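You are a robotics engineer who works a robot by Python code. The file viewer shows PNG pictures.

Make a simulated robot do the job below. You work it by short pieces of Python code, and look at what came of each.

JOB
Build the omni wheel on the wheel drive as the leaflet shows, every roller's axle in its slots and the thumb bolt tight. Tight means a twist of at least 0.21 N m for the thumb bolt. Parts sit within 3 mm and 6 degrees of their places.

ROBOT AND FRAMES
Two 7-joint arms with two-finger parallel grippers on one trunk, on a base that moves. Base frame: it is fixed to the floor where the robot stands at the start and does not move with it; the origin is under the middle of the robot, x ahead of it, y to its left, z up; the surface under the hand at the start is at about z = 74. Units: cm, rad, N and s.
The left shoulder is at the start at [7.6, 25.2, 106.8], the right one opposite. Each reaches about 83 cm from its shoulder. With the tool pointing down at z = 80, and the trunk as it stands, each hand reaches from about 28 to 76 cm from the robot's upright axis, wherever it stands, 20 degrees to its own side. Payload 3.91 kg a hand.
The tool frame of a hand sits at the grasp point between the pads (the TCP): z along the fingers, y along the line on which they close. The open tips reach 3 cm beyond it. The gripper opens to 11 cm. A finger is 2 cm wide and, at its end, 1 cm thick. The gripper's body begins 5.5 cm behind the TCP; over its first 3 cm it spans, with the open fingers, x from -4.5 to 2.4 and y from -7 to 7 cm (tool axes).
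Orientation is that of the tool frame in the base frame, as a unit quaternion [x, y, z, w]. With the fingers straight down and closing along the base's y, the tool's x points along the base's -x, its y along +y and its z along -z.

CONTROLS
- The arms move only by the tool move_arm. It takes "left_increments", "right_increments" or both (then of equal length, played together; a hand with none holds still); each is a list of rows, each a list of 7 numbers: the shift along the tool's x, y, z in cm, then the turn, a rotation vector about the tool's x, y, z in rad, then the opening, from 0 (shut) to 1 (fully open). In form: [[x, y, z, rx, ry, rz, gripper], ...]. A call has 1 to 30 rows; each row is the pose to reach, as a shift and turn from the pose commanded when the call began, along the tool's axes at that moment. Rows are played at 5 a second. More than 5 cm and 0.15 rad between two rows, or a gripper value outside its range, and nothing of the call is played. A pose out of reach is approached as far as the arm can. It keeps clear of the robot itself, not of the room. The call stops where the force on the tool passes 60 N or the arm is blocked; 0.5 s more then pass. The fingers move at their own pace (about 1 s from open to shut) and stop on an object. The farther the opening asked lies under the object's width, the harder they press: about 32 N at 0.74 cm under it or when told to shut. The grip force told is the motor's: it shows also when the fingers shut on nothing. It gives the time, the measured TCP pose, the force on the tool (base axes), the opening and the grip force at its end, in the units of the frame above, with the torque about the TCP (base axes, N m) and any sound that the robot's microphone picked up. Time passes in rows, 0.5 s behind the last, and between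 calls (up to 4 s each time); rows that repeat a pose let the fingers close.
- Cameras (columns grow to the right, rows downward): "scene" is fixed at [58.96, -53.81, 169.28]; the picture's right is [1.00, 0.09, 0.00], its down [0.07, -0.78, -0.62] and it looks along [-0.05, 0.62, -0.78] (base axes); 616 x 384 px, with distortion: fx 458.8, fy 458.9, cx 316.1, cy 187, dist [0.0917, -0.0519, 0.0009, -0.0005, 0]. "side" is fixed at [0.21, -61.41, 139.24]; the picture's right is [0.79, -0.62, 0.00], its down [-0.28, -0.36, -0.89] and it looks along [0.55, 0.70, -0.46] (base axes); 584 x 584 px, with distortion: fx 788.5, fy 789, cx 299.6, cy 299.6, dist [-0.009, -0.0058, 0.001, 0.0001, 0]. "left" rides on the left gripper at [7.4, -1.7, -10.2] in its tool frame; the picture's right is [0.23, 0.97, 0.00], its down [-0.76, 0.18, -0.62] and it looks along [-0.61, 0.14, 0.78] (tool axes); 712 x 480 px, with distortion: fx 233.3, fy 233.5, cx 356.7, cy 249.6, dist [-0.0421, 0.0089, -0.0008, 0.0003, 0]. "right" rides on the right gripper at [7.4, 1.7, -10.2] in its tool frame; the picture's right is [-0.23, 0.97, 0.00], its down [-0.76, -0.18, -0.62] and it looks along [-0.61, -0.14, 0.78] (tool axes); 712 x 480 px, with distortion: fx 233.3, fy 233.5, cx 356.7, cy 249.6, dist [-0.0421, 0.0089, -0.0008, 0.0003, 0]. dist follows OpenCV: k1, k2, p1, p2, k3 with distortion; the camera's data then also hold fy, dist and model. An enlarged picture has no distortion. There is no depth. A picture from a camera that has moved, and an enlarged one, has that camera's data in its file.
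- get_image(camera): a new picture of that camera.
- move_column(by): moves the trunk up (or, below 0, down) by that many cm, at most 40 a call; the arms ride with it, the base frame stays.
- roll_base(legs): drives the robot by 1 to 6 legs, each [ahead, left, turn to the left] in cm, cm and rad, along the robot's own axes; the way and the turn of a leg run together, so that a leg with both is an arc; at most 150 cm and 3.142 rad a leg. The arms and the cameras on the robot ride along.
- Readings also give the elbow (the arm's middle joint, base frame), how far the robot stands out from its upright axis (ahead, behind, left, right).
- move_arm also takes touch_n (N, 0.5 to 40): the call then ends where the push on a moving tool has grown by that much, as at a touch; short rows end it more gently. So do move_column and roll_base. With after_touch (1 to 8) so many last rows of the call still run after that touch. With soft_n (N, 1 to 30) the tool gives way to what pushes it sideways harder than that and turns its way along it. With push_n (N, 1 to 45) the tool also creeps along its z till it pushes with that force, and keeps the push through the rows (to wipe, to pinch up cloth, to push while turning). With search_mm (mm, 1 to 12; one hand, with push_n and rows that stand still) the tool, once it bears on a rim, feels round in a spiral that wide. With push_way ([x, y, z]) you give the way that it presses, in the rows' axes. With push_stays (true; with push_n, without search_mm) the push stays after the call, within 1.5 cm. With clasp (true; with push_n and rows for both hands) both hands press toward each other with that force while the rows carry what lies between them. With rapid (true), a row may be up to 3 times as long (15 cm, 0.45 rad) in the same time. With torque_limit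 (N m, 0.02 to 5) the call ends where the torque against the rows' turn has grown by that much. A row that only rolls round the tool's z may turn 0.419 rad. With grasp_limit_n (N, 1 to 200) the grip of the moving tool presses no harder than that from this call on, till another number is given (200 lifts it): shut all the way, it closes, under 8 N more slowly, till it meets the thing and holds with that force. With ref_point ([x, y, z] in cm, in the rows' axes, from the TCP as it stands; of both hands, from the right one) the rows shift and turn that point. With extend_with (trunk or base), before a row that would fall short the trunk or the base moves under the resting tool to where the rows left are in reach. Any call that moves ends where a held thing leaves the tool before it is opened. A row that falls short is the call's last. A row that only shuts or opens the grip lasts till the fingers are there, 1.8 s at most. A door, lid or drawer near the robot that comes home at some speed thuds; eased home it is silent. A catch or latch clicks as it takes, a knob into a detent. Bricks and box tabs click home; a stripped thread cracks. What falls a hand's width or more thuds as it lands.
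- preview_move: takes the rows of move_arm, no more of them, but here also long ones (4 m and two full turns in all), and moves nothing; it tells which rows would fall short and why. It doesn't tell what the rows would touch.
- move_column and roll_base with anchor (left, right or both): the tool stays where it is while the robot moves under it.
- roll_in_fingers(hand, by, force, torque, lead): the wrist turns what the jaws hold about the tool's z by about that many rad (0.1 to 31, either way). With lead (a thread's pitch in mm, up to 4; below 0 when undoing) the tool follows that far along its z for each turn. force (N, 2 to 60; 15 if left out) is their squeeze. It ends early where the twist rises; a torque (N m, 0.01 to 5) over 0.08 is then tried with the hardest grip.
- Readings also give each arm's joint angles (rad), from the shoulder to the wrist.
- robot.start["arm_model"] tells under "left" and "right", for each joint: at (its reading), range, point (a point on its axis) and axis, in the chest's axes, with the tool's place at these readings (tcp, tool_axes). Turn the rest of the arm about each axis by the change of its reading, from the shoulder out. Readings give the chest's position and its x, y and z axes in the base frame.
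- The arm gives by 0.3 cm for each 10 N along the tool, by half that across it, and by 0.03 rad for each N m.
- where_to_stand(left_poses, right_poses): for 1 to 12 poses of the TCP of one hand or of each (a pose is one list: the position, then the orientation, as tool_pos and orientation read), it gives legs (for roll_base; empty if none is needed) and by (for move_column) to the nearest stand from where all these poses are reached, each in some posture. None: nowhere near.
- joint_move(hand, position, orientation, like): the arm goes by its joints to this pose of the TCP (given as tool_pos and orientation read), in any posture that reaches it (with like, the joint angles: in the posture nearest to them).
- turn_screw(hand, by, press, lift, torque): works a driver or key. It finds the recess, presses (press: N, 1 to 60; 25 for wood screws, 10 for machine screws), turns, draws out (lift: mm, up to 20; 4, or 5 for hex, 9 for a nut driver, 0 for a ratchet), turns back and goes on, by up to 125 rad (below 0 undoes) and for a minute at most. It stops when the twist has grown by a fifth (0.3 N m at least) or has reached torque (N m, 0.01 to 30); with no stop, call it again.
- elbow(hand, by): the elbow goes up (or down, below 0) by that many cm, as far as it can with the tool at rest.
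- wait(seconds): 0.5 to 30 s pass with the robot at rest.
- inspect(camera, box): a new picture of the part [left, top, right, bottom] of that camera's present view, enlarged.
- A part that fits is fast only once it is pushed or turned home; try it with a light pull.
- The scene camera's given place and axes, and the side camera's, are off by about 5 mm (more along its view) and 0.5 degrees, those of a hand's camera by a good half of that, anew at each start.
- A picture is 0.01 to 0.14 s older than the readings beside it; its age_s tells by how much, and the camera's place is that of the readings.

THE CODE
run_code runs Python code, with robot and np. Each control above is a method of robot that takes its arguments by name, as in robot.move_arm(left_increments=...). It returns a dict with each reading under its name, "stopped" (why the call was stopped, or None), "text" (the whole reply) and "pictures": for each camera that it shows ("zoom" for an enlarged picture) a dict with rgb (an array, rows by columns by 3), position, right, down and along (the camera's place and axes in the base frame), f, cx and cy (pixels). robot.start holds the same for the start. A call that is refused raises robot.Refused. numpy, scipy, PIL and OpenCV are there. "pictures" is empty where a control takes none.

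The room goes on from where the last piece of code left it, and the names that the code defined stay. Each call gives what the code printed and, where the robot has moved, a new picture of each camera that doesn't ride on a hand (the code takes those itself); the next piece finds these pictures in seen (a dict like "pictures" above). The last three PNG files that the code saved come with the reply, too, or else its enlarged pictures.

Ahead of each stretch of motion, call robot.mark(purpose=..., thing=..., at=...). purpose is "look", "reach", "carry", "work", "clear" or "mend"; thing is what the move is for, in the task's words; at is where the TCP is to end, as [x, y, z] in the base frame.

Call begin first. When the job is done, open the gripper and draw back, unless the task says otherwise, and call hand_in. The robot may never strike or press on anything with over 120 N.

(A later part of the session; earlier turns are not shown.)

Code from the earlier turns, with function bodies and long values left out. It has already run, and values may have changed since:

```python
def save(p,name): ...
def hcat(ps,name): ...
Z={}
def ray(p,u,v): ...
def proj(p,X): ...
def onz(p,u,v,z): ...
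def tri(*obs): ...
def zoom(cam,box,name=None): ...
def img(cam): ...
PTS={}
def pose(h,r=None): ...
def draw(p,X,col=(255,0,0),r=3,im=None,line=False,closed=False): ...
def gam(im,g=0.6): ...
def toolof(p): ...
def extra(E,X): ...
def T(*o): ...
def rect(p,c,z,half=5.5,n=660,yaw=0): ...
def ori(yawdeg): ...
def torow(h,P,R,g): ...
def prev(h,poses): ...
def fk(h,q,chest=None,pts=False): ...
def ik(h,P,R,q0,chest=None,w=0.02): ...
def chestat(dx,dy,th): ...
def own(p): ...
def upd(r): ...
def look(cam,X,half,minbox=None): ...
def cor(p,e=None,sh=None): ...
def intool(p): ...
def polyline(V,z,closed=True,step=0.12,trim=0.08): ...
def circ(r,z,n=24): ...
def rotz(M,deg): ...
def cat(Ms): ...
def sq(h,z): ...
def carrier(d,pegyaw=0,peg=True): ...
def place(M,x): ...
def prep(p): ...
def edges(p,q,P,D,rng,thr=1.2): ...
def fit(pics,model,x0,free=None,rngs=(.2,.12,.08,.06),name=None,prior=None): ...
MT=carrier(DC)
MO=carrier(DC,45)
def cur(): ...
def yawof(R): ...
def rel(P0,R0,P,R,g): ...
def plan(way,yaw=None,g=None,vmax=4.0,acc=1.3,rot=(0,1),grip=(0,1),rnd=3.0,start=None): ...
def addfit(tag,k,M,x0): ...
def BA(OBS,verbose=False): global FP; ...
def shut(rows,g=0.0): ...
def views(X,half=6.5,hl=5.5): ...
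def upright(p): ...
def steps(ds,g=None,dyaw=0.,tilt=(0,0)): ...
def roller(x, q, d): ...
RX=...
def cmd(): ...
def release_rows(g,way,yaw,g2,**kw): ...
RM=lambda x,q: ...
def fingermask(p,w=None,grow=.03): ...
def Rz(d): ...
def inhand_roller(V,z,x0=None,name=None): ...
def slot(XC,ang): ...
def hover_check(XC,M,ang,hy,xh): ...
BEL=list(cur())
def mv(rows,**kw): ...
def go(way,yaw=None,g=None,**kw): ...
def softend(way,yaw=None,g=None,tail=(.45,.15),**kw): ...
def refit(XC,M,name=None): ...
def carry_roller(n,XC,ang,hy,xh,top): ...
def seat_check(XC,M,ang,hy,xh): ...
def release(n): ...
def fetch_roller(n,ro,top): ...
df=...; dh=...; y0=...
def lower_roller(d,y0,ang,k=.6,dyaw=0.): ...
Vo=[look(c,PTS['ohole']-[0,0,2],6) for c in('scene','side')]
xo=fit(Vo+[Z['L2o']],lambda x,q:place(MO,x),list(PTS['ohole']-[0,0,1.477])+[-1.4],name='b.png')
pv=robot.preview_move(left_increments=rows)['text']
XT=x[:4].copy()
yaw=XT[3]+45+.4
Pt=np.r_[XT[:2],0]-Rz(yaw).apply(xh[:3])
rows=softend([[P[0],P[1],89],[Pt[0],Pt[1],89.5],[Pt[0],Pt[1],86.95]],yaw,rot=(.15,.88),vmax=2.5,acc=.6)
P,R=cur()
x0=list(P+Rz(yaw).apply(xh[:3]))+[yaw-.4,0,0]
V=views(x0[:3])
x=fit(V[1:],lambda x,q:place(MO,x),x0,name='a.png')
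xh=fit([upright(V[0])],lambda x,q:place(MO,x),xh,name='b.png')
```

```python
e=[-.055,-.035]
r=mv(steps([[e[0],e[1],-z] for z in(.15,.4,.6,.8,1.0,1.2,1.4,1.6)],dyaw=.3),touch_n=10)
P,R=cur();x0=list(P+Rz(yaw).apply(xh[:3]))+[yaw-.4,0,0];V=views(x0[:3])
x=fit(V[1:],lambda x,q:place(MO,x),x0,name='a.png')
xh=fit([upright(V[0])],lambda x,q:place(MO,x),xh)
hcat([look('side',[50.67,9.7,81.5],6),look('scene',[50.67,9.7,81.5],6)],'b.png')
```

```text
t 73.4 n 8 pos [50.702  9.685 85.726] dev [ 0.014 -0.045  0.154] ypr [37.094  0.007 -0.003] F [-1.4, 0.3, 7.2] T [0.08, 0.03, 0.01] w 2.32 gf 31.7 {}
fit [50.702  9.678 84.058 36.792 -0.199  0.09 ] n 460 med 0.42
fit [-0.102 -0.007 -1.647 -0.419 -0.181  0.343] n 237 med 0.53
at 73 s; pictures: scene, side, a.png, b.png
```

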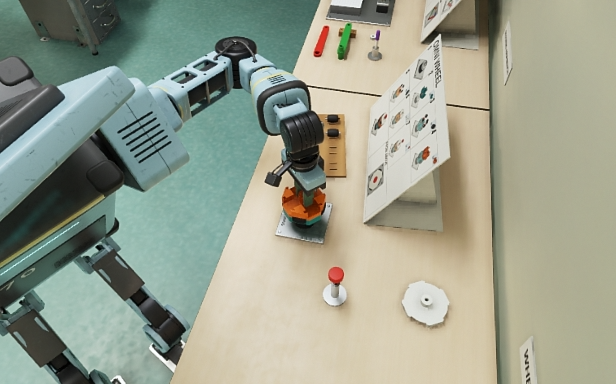

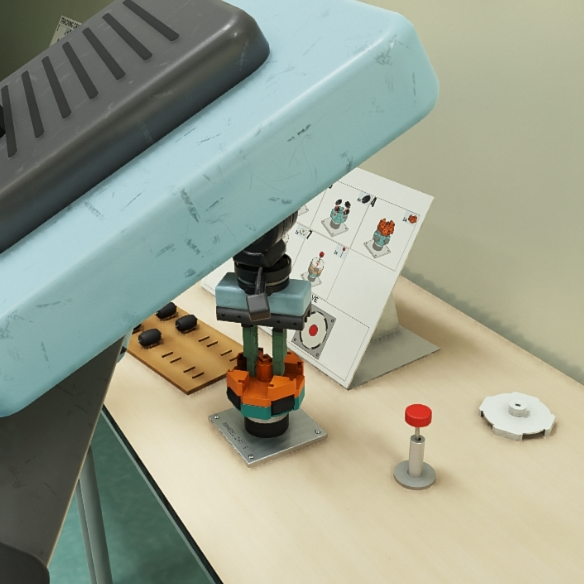

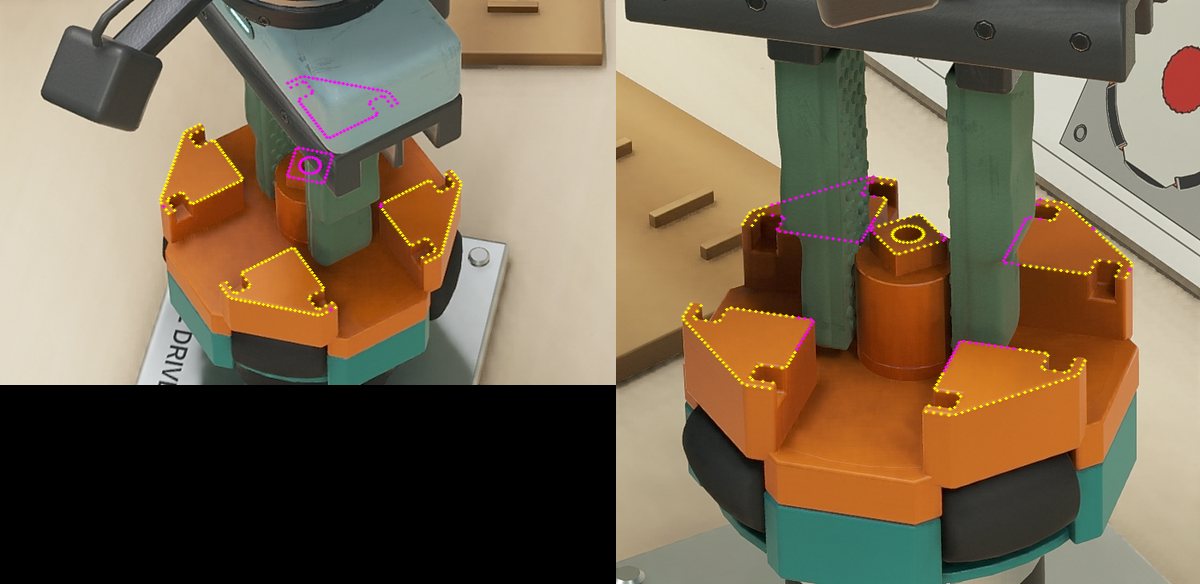

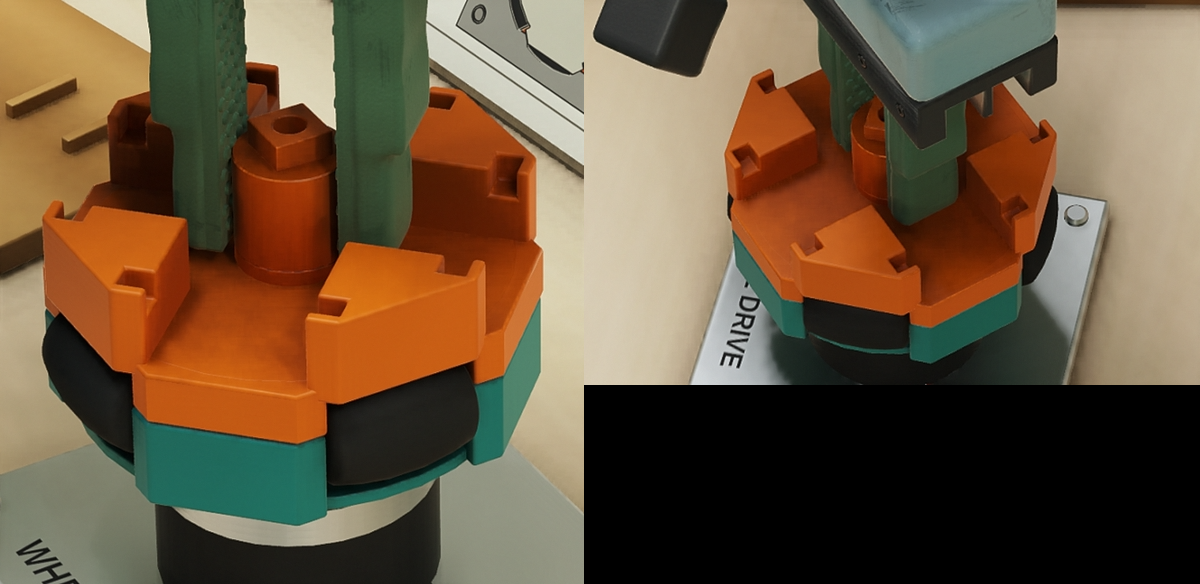

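```python
XO=x[:4].copy()
robot.mark(purpose='clear',thing='orange roller carrier',at=[float(XO[0]),float(XO[1]),85.7])
r=mv(steps([[0,0,.3,0],[0,0,.3,.33]]))
xh=fetch_roller(5,RX[2],91)
x=refit(XO,MO,'c.png');assert max(abs(x[4:]))<1
XO=x[:4].copy()
r=carry_roller(5,XO,XO[3]-90,XO[3]-.7*(xh[3]+.2),xh,91)
if not r['stopped']: dh,df,dyaw,y0,xh=hover_check(XO,MO,XO[3]-90,XO[3],xh)
```

```text
t 74.1 n 2 pos [50.752  9.731 85.603] dev [ 0.058  0.017 -0.07 ] ypr [37.145 -0.028  0.035] F [-0.3, 0.9, 0.7] T [0.0, -0.02, -0.01] w 3.62 gf 0.0 {}
t 78.5 n 19 pos [48.665 38.459 78.259] dev [-0.093  0.064 -0.091] ypr [ 4.597 -0.099 -0.257] F [-0.3, 0.0, 0.1] T [-0.01, -0.03, 0.0] w 2.23 gf 32.1 {}
fit [48.752 38.45  76.046  4.327  1.09 ] n 86 med 0.9
fit [ 0.031  0.005 -2.242 -0.201  0.   ] n 37 med 0.5
fit [50.691  9.668 84.06  36.785 -0.063  0.004] n 698 med 0.43
t 84.9 n 24 pos [52.948  6.419 87.622] dev [-0.129 -0.006  0.02 ] ypr [36.906  0.348 -0.078] F [0.3, -0.8, 0.3] T [0.04, 0.02, -0.02] w 2.23 gf 32.3 {}
fit [ 0.022  0.006 -2.242 -0.192  0.   ] n 41 med 0.46
fit [ 0.103  3.969 -3.524 -0.24  -0.176 -0.313] n 403 med 0.41
fit [53.01   6.564 85.217 38.801 -1.965] n 62 med 0.54
to go (axial, across, z) hand cam [ 0.057 -0.029 -1.27 ] dyaw -0.05 | fixed cams [ 0.002 -0.115 -1.157] dyaw -2.02 pitch -1.96
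at 85 s; pictures: scene, side, c.png, a.png, b.png
```

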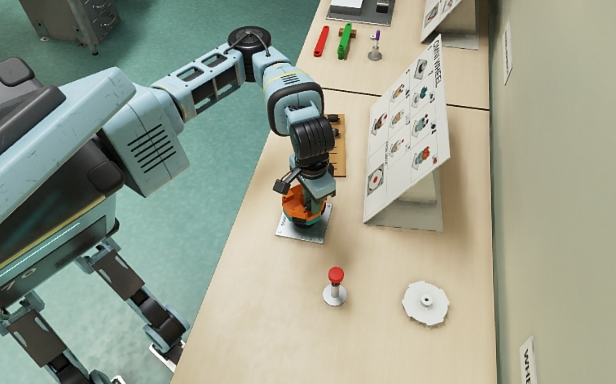

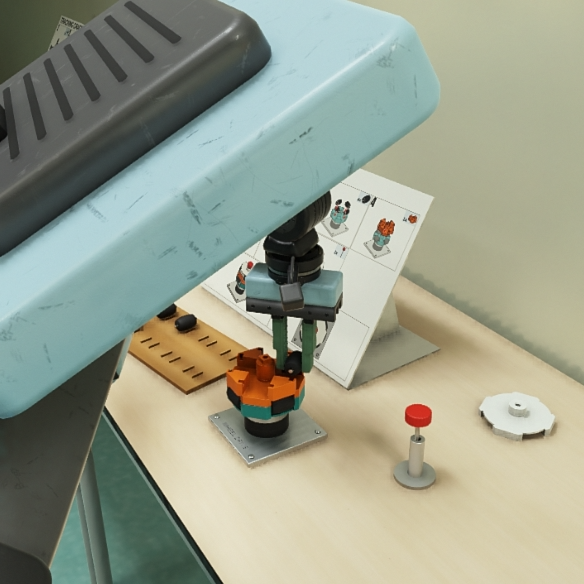

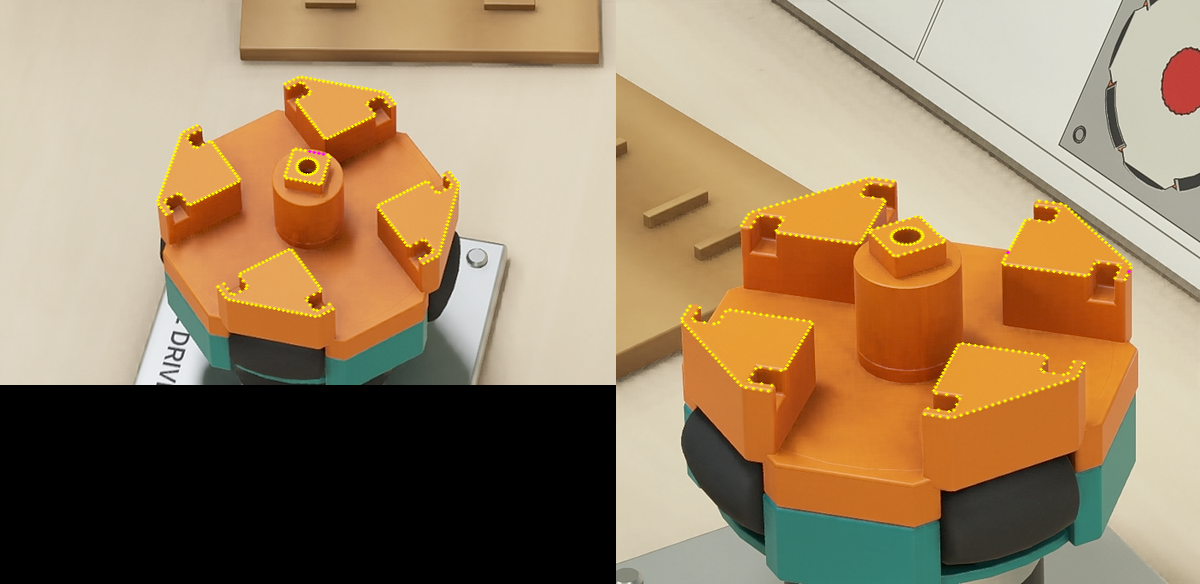

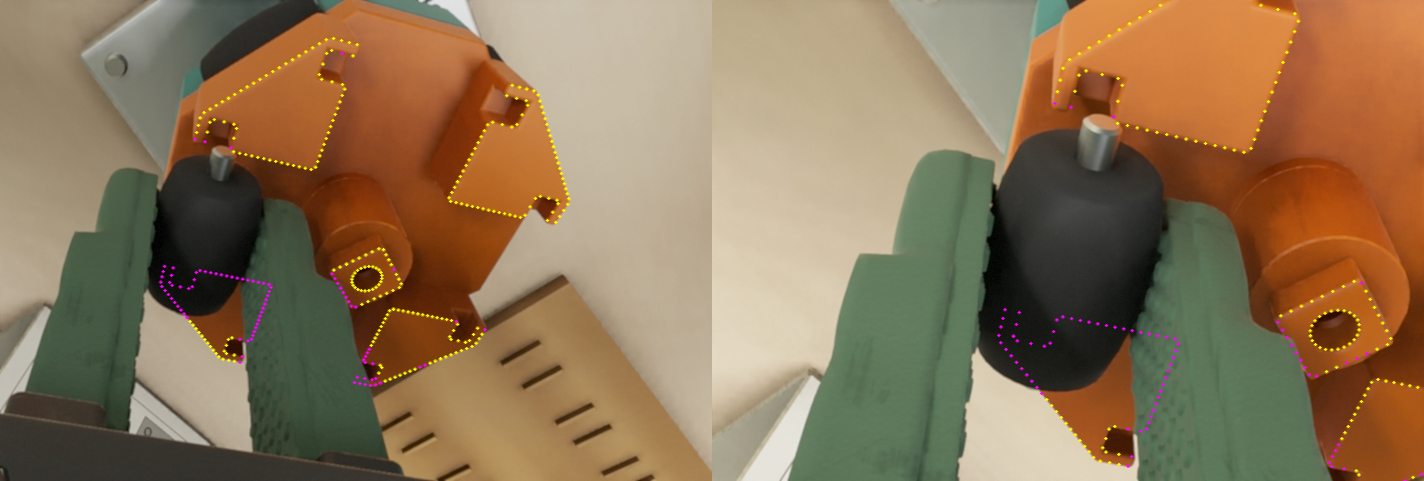

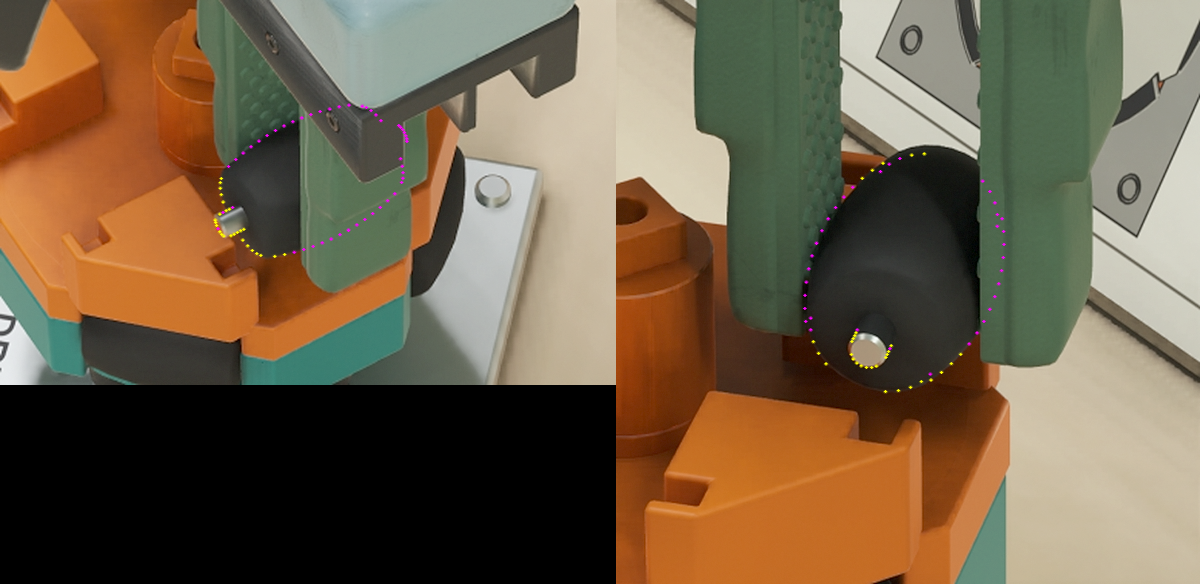

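```python
r=lower_roller(.8*dh+.2*df,y0,XO[3]-90)
d,x=seat_check(XO,MO,XO[3]-90,XO[3],xh)
```

```text
t 86.6 n 7 pos [53.056  6.513 85.914] dev [-0.031  0.105 -0.108] ypr [36.95   0.352 -0.005] F [0.6, 0.9, -0.5] T [0.03, 0.01, 0.01] w 2.23 gf 31.9 {}
fit [50.706  9.622 84.062 36.648  0.35  -0.014] n 378 med 0.44
roller minus slot (axial, across, z) [ 0.013  0.057 -0.388]
fit [ 0.038  0.016 -2.242 -0.359  0.   ] n 38 med 0.35
at 87 s; pictures: scene, side, a.png
```

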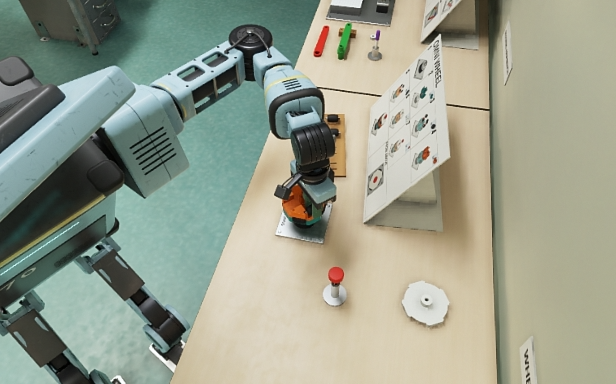

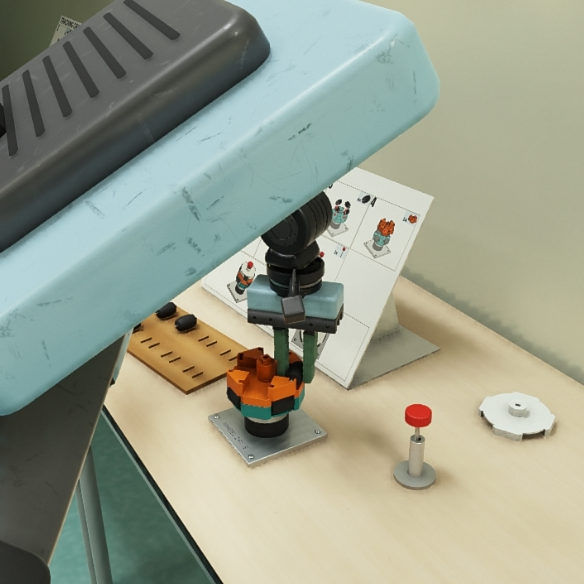

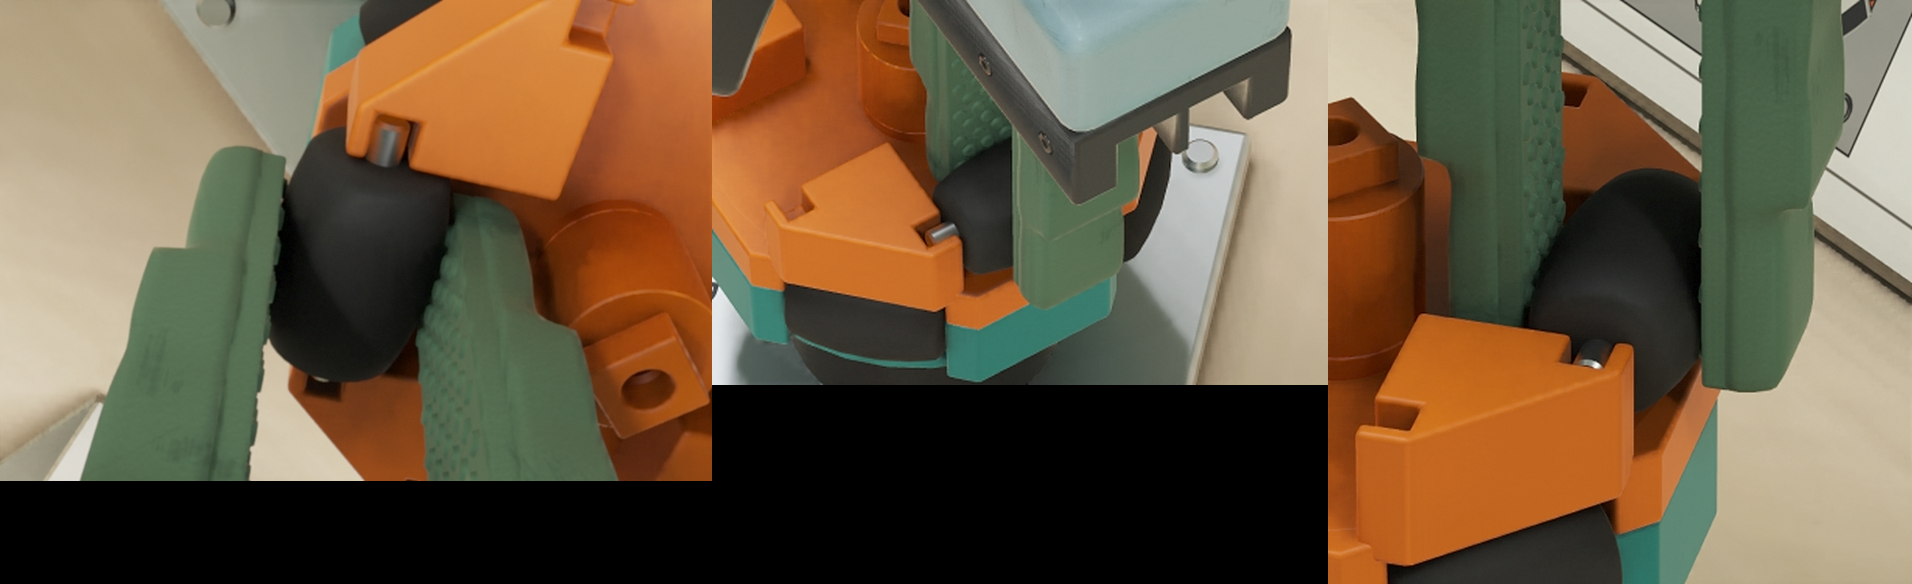

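```python
release(5)
xh=fetch_roller(6,RX[3],91)
x=refit(XO,MO,'c.png');assert max(abs(x[4:]))<1
XO=x[:4].copy()
r=carry_roller(6,XO,XO[3]+90,XO[3]-.7*(xh[3]+.2),xh,90.5)
if not r['stopped']: dh,df,dyaw,y0,xh=hover_check(XO,MO,XO[3]+90,XO[3],xh)
```

```text
t 87.2 n 1 pos [53.018  6.508 85.915] dev [-0.054  0.06  -0.069] ypr [37.024  0.257 -0.109] F [-0.4, 0.2, -0.6] T [-0.02, 0.01, 0.02] w 2.95 gf 0.1 {'left_mean force': [-0.27, 0.11, 0.24], 'right_mean force': [-0.14, 0.11, 0.23]}
t 92.2 n 22 pos [48.453 44.023 78.45 ] dev [ 0.133 -0.158  0.1  ] ypr [ 4.273 -0.26   0.045] F [-0.3, 0.1, 0.3] T [0.0, 0.02, 0.0] w 2.23 gf 32.3 {}
fit [48.316 44.438 75.868  2.706 -0.992] n 59 med 0.74
fit [-0.087  0.012 -2.397 -0.112  0.   ] n 41 med 0.56
fit [50.663  9.683 84.059 36.899 -0.049  0.013] n 669 med 0.43
t 97.1 n 23 pos [48.364 12.926 87.608] dev [ 0.038 -0.015 -0.149] ypr [36.958 -0.027  0.412] F [0.3, -0.2, 0.7] T [-0.01, 0.0, -0.02] w 2.23 gf 32.0 {}
fit [-0.101  0.012 -2.397 -0.407  0.   ] n 43 med 0.53
fit [-0.174 -4.002 -3.532 -0.099 -0.479  0.141] n 370 med 0.42
fit [48.286 12.881 85.363 36.789 -0.005] n 60 med 0.48
to go (axial, across, z) hand cam [-0.065 -0.016 -1.168] dyaw 0.31 | fixed cams [-0.019  0.005 -1.304] dyaw 0.11 pitch -0.01
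at 97 s; pictures: scene, side, c.png, a.png, b.png
```

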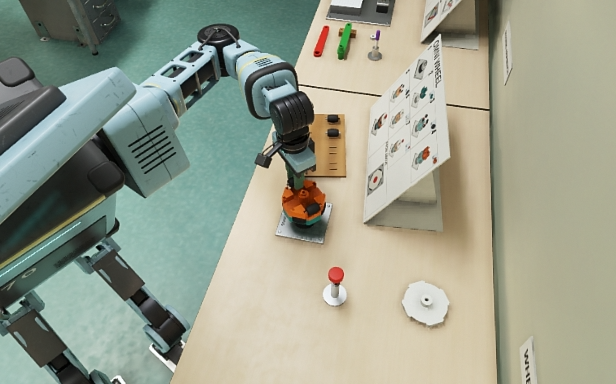

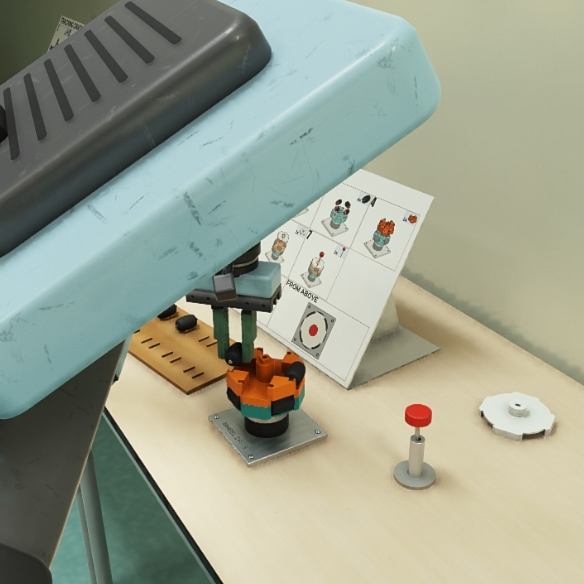

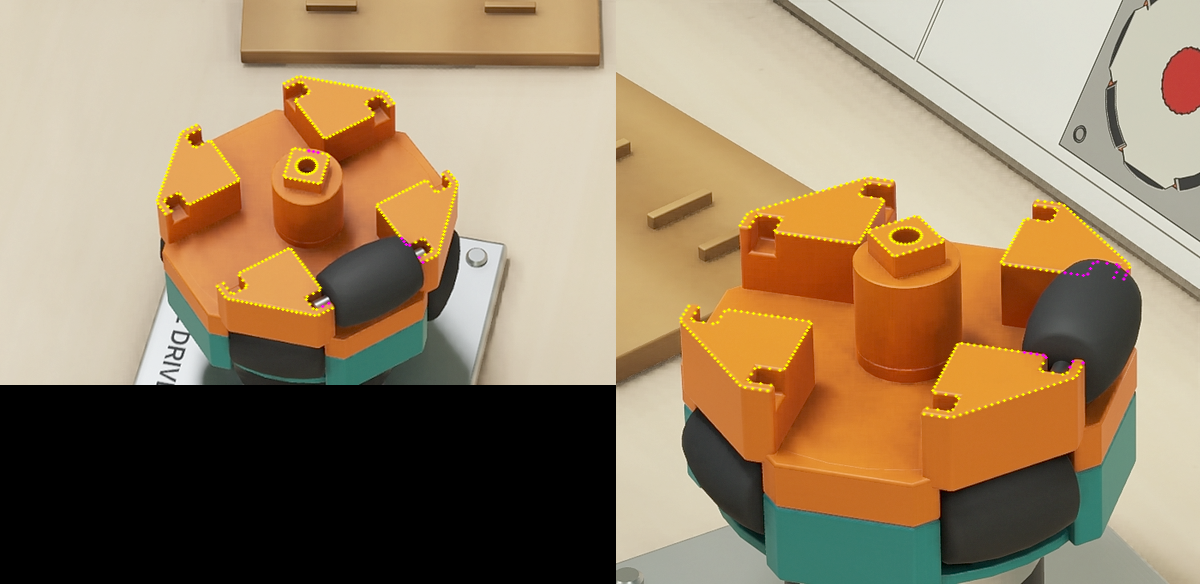

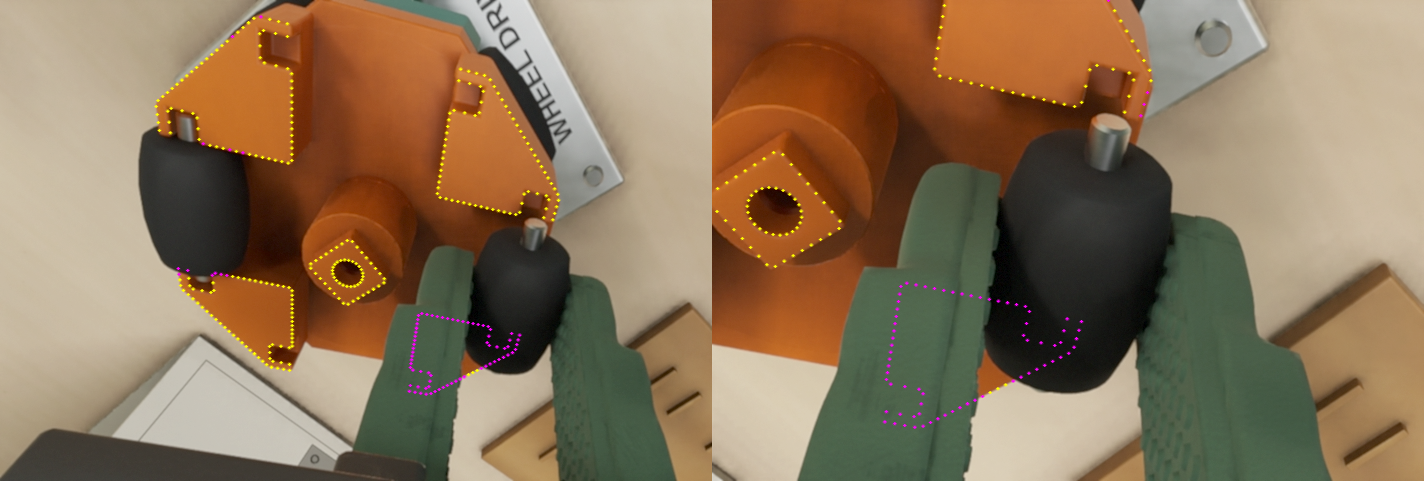

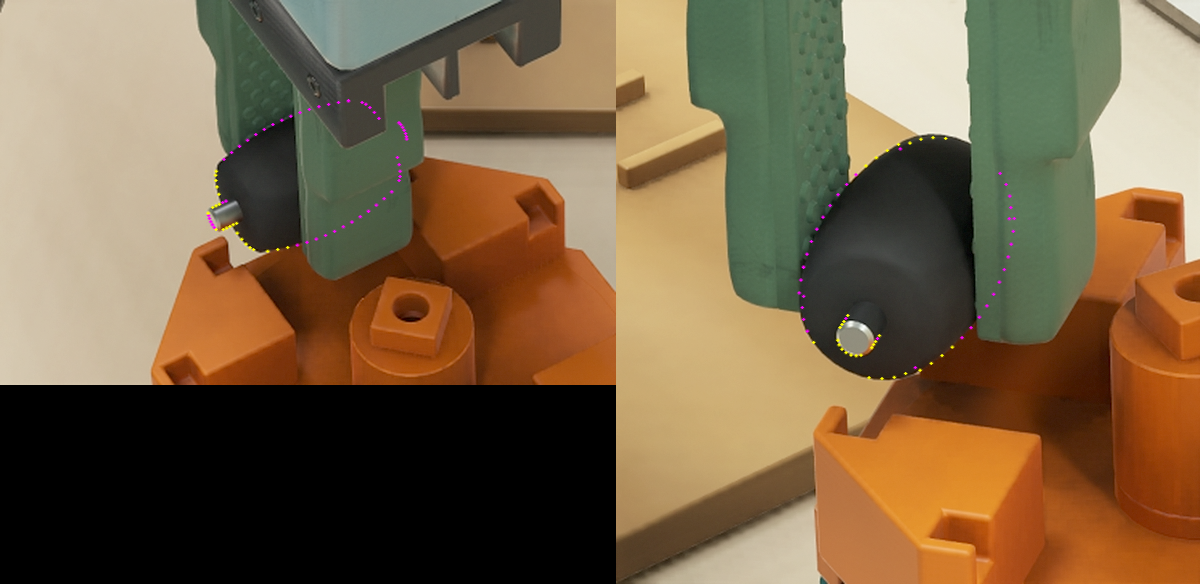

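```python
r=lower_roller(.4*dh+.6*df,y0,XO[3]+90)
d,x=seat_check(XO,MO,XO[3]+90,XO[3],xh)
```

```text
t 99.1 n 7 pos [48.338 12.934 86.482] dev [0.019 0.008 0.367] ypr [36.951 -0.006  0.397] F [0.7, 0.9, -0.4] T [0.02, 0.0, 0.02] w 2.23 gf 31.5 {'stopped in row 7 (left hand)': "the force on the tool changed by as much as was asked; the commanded pose now lies on the row's line, as far along as the tool got"}
fit [50.69   9.65  84.059 36.816 -0.036 -0.025] n 566 med 0.42
roller minus slot (axial, across, z) [-0.009  0.035  0.025]
fit [-0.058  0.01  -2.397 -0.295  0.   ] n 40 med 0.83
at 99 s; pictures: scene, side, a.png
```

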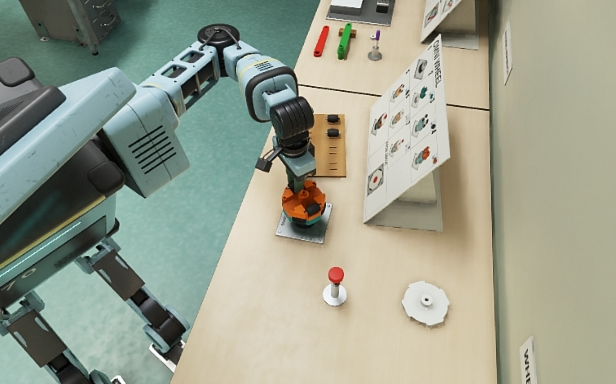

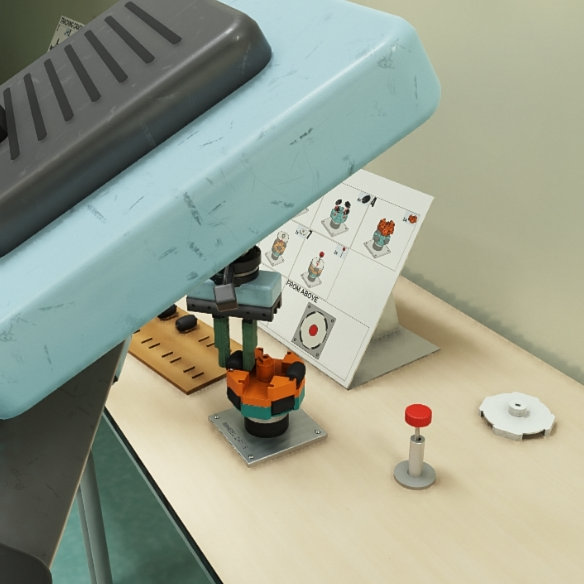

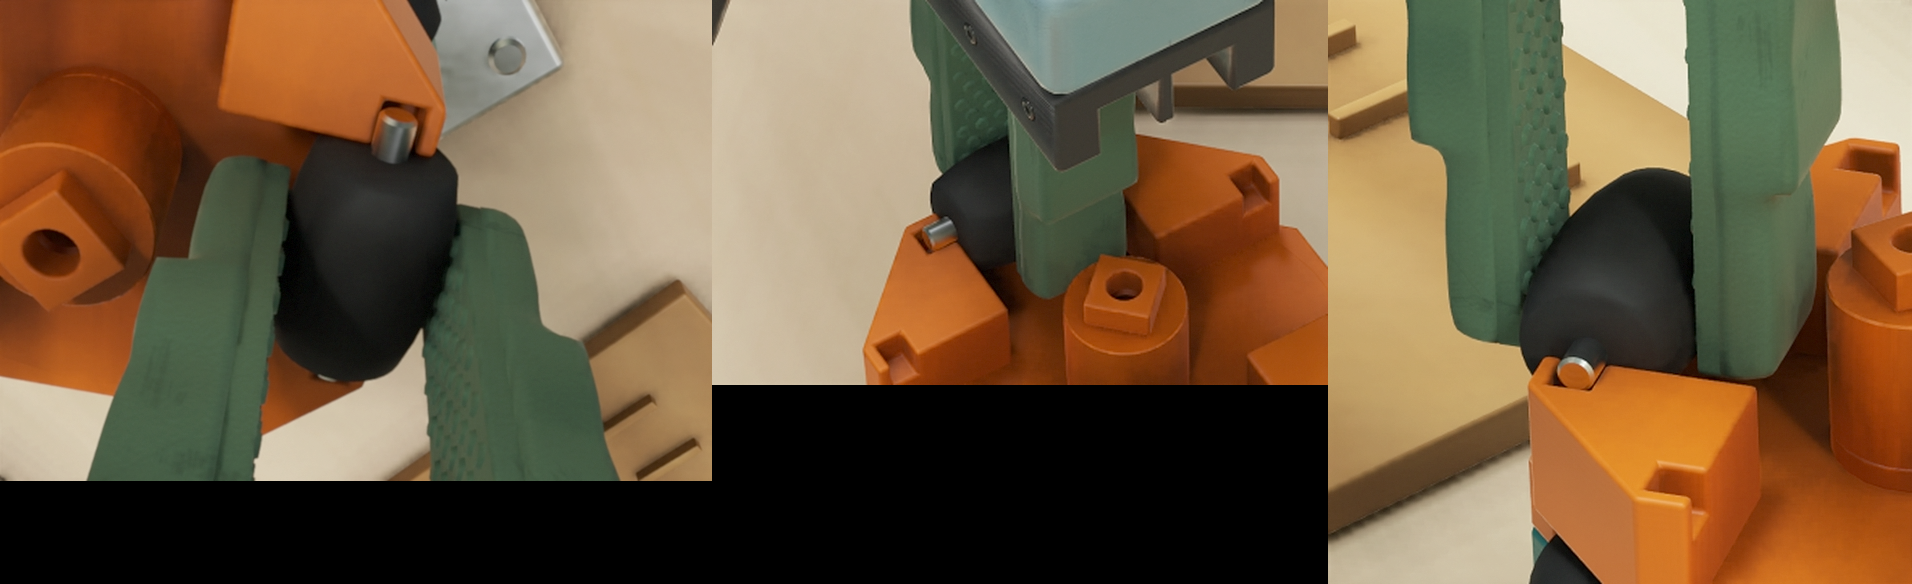

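```python
release(6)
def both_ends(XC,ang,name='a.png'):
    V=views(slot(XC,ang),3.8,3.4);hcat([gam(v,.75) for v in V],name)
both_ends(XO,XO[3]+90);x=refit(XO,MO)
```

```text
t 99.7 n 1 pos [48.321 12.867 86.435] dev [-0.003 -0.061 -0.046] ypr [36.914 -0.419  0.097] F [-0.4, -0.1, 0.1] T [0.01, -0.01, -0.02] w 2.94 gf 0.0 {'left_mean force': [0.34, -0.05, 0.19], 'right_mean force': [-0.29, 0.21, 0.29]}
fit [50.69   9.652 84.058 36.813 -0.027 -0.018] n 533 med 0.42
at 100 s; pictures: scene, side, a.png
```

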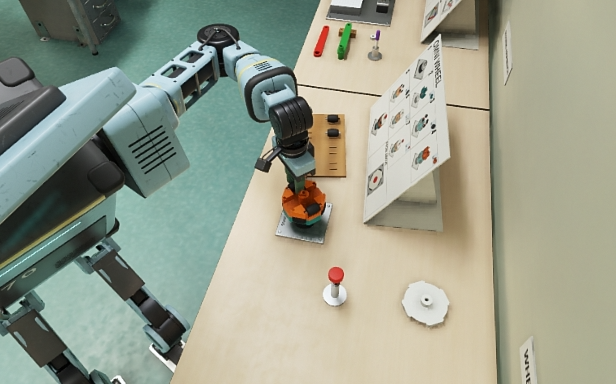

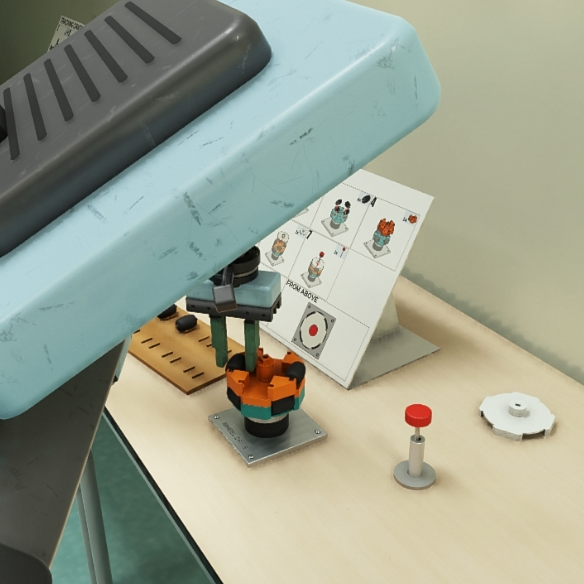

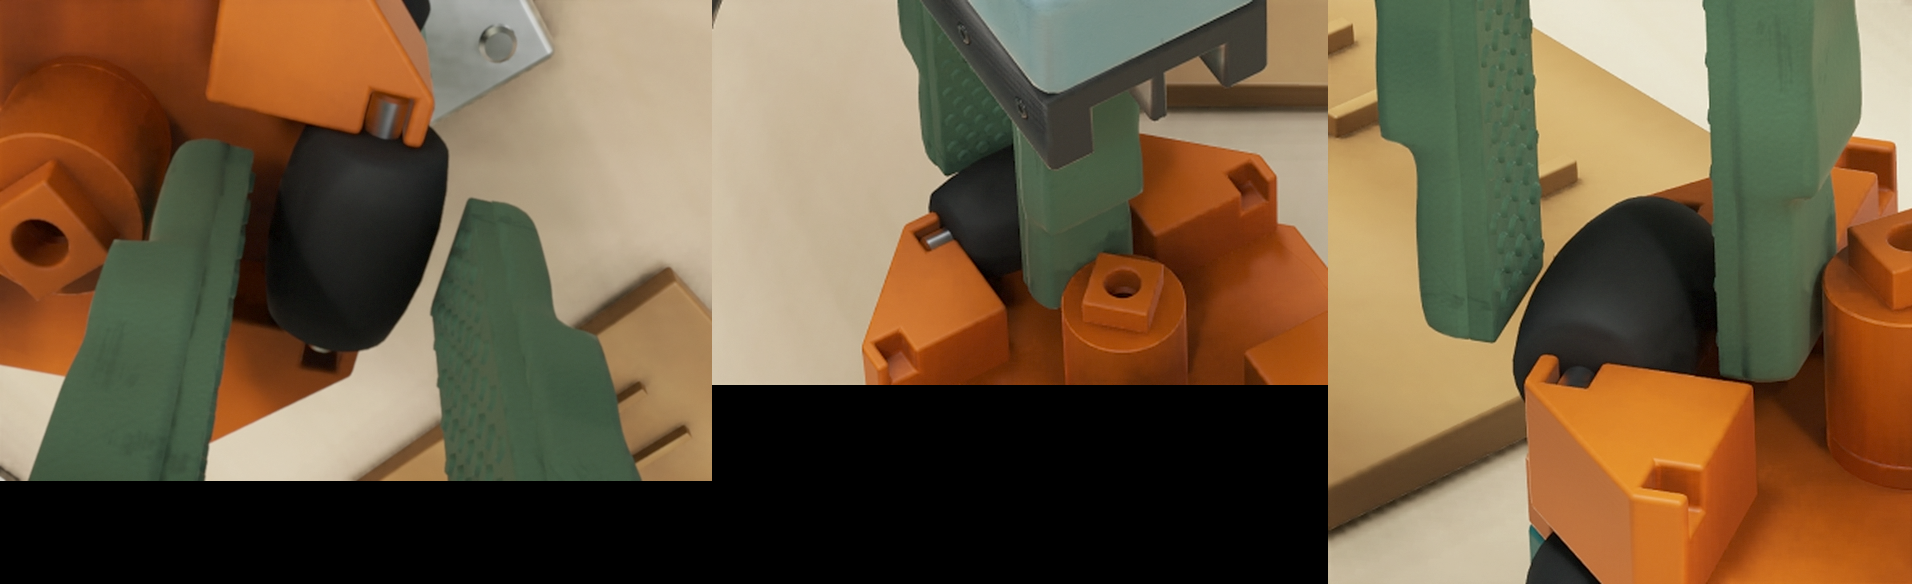

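```python
xh=fetch_roller(7,RX[6],90.5)
x=refit(XO,MO,'c.png');assert max(abs(x[4:]))<1
XO=x[:4].copy()
r=carry_roller(7,XO,XO[3]+180,XO[3]-90-.7*(xh[3]+.2),xh,91)
if not r['stopped']: dh,df,dyaw,y0,xh=hover_check(XO,MO,XO[3]+180,XO[3]-90,xh)
```

```text
t 103.7 n 17 pos [55.731 38.802 78.152] dev [ 0.014 -0.117 -0.198] ypr [ 4.372 -0.063 -0.341] F [0.4, 0.3, 0.6] T [0.01, -0.01, -0.01] w 2.46 gf 31.9 {}
fit [55.76  38.864 76.01   5.188  0.077] n 85 med 0.64
fit [ 0.042  0.013 -2.197 -0.39   0.   ] n 44 med 0.46
Traceback (most recent call last):
  File "code51", line 2, in <module>
    xh=fetch_roller(7,RX[6],90.5)
  File "code38", line 13, in fetch_roller
    assert not r['stopped'] and 2.1<r['left_gripper_width']<2.45 and abs(xh[0])<.4
           ^^^^^^^^^^^^^^^^^^^^^^^^^^^^^^^^^^^^^^^^^^^^^^^^^^^^^^^^^^^^^^^^^^^^^^^
AssertionError
at 104 s; pictures: scene, side, c.png
```

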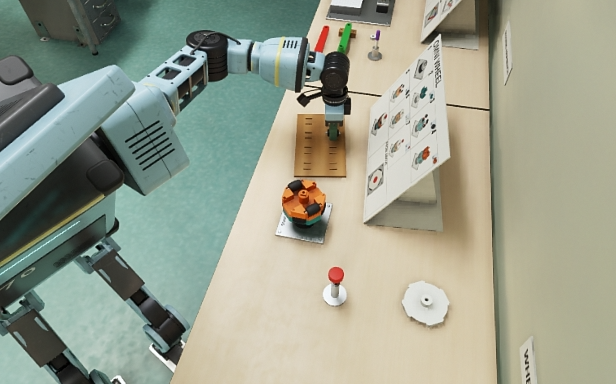

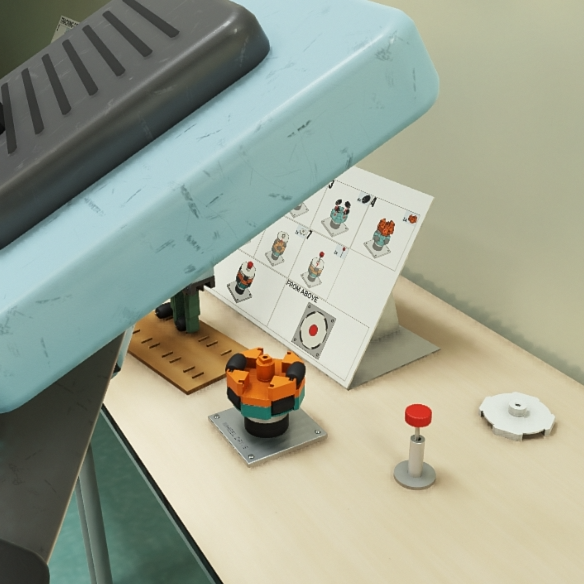

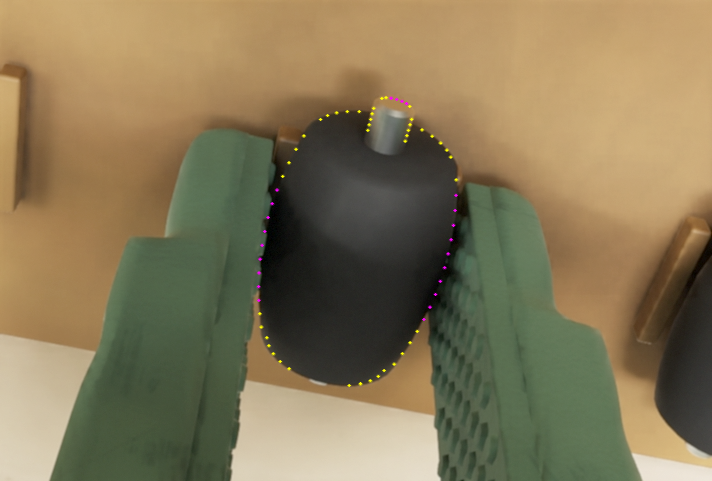

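```python
ro=RX[6]
robot.mark(purpose='mend',thing='roller 7',at=[float(ro[0]),float(ro[1]),78.42])
r=mv(steps([[0,0,0,.27],[0,.04,.25,.27],[0,.04,.25,0]]))
def grip_check(ro,r):
    P,R=cur();V=views(P-[0,0,2.3],3.5,3.2)
    xr=fit(V[1:],RM,list(ro)+[0],prior=np.array([.3,.3,.1,2,1.5]))
    xh=inhand_roller(V,np.clip(xr[2],76.02,76.12)-(P[2]+BEL[0][2])/2,name='c.png')
    assert not r['stopped'] and 2.1<r['left_gripper_width']<2.33 and abs(xh[0])<.4
    return xh
xh=grip_check(ro,r)
x=refit(XO,MO,'c.png');assert max(abs(x[4:]))<1
XO=x[:4].copy()
r=carry_roller(7,XO,XO[3]+180,XO[3]-90-.7*(xh[3]+.2),xh,91)
if not r['stopped']: dh,df,dyaw,y0,xh=hover_check(XO,MO,XO[3]+180,XO[3]-90,xh)
```

```text
t 104.9 n 3 pos [55.709 38.841 78.359] dev [-0.014 -0.076 -0.172] ypr [ 4.39  -0.069 -0.305] F [0.2, 0.3, -0.5] T [-0.02, -0.02, 0.06] w 2.23 gf 32.2 {}
fit [55.741 38.848 76.005  4.845  0.022] n 86 med 0.76
fit [ 0.034  0.016 -2.395 -0.093  0.   ] n 40 med 0.55
fit [50.685  9.653 84.061 36.869 -0.023  0.025] n 633 med 0.41
t 111.0 n 24 pos [47.395  7.233 87.744] dev [-0.041 -0.026 -0.011] ypr [-52.936   0.06   -0.189] F [0.0, -0.5, -0.7] T [0.0, -0.02, -0.01] w 2.23 gf 31.7 {}
fit [ 0.023  0.015 -2.395 -0.13   0.   ] n 44 med 0.61
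fit [ 0.066  4.017 -3.659 89.644 -0.033  0.06 ] n 402 med 0.67
fit [ 47.411   7.295  85.47  -52.887  -0.492] n 76 med 0.51
to go (axial, across, z) hand cam [ 0.016  0.007 -1.262] dyaw -0.23 | fixed cams [ 0.078  0.043 -1.409] dyaw -0.24 pitch -0.49
at 111 s; pictures: scene, side, c.png, a.png, b.png
```

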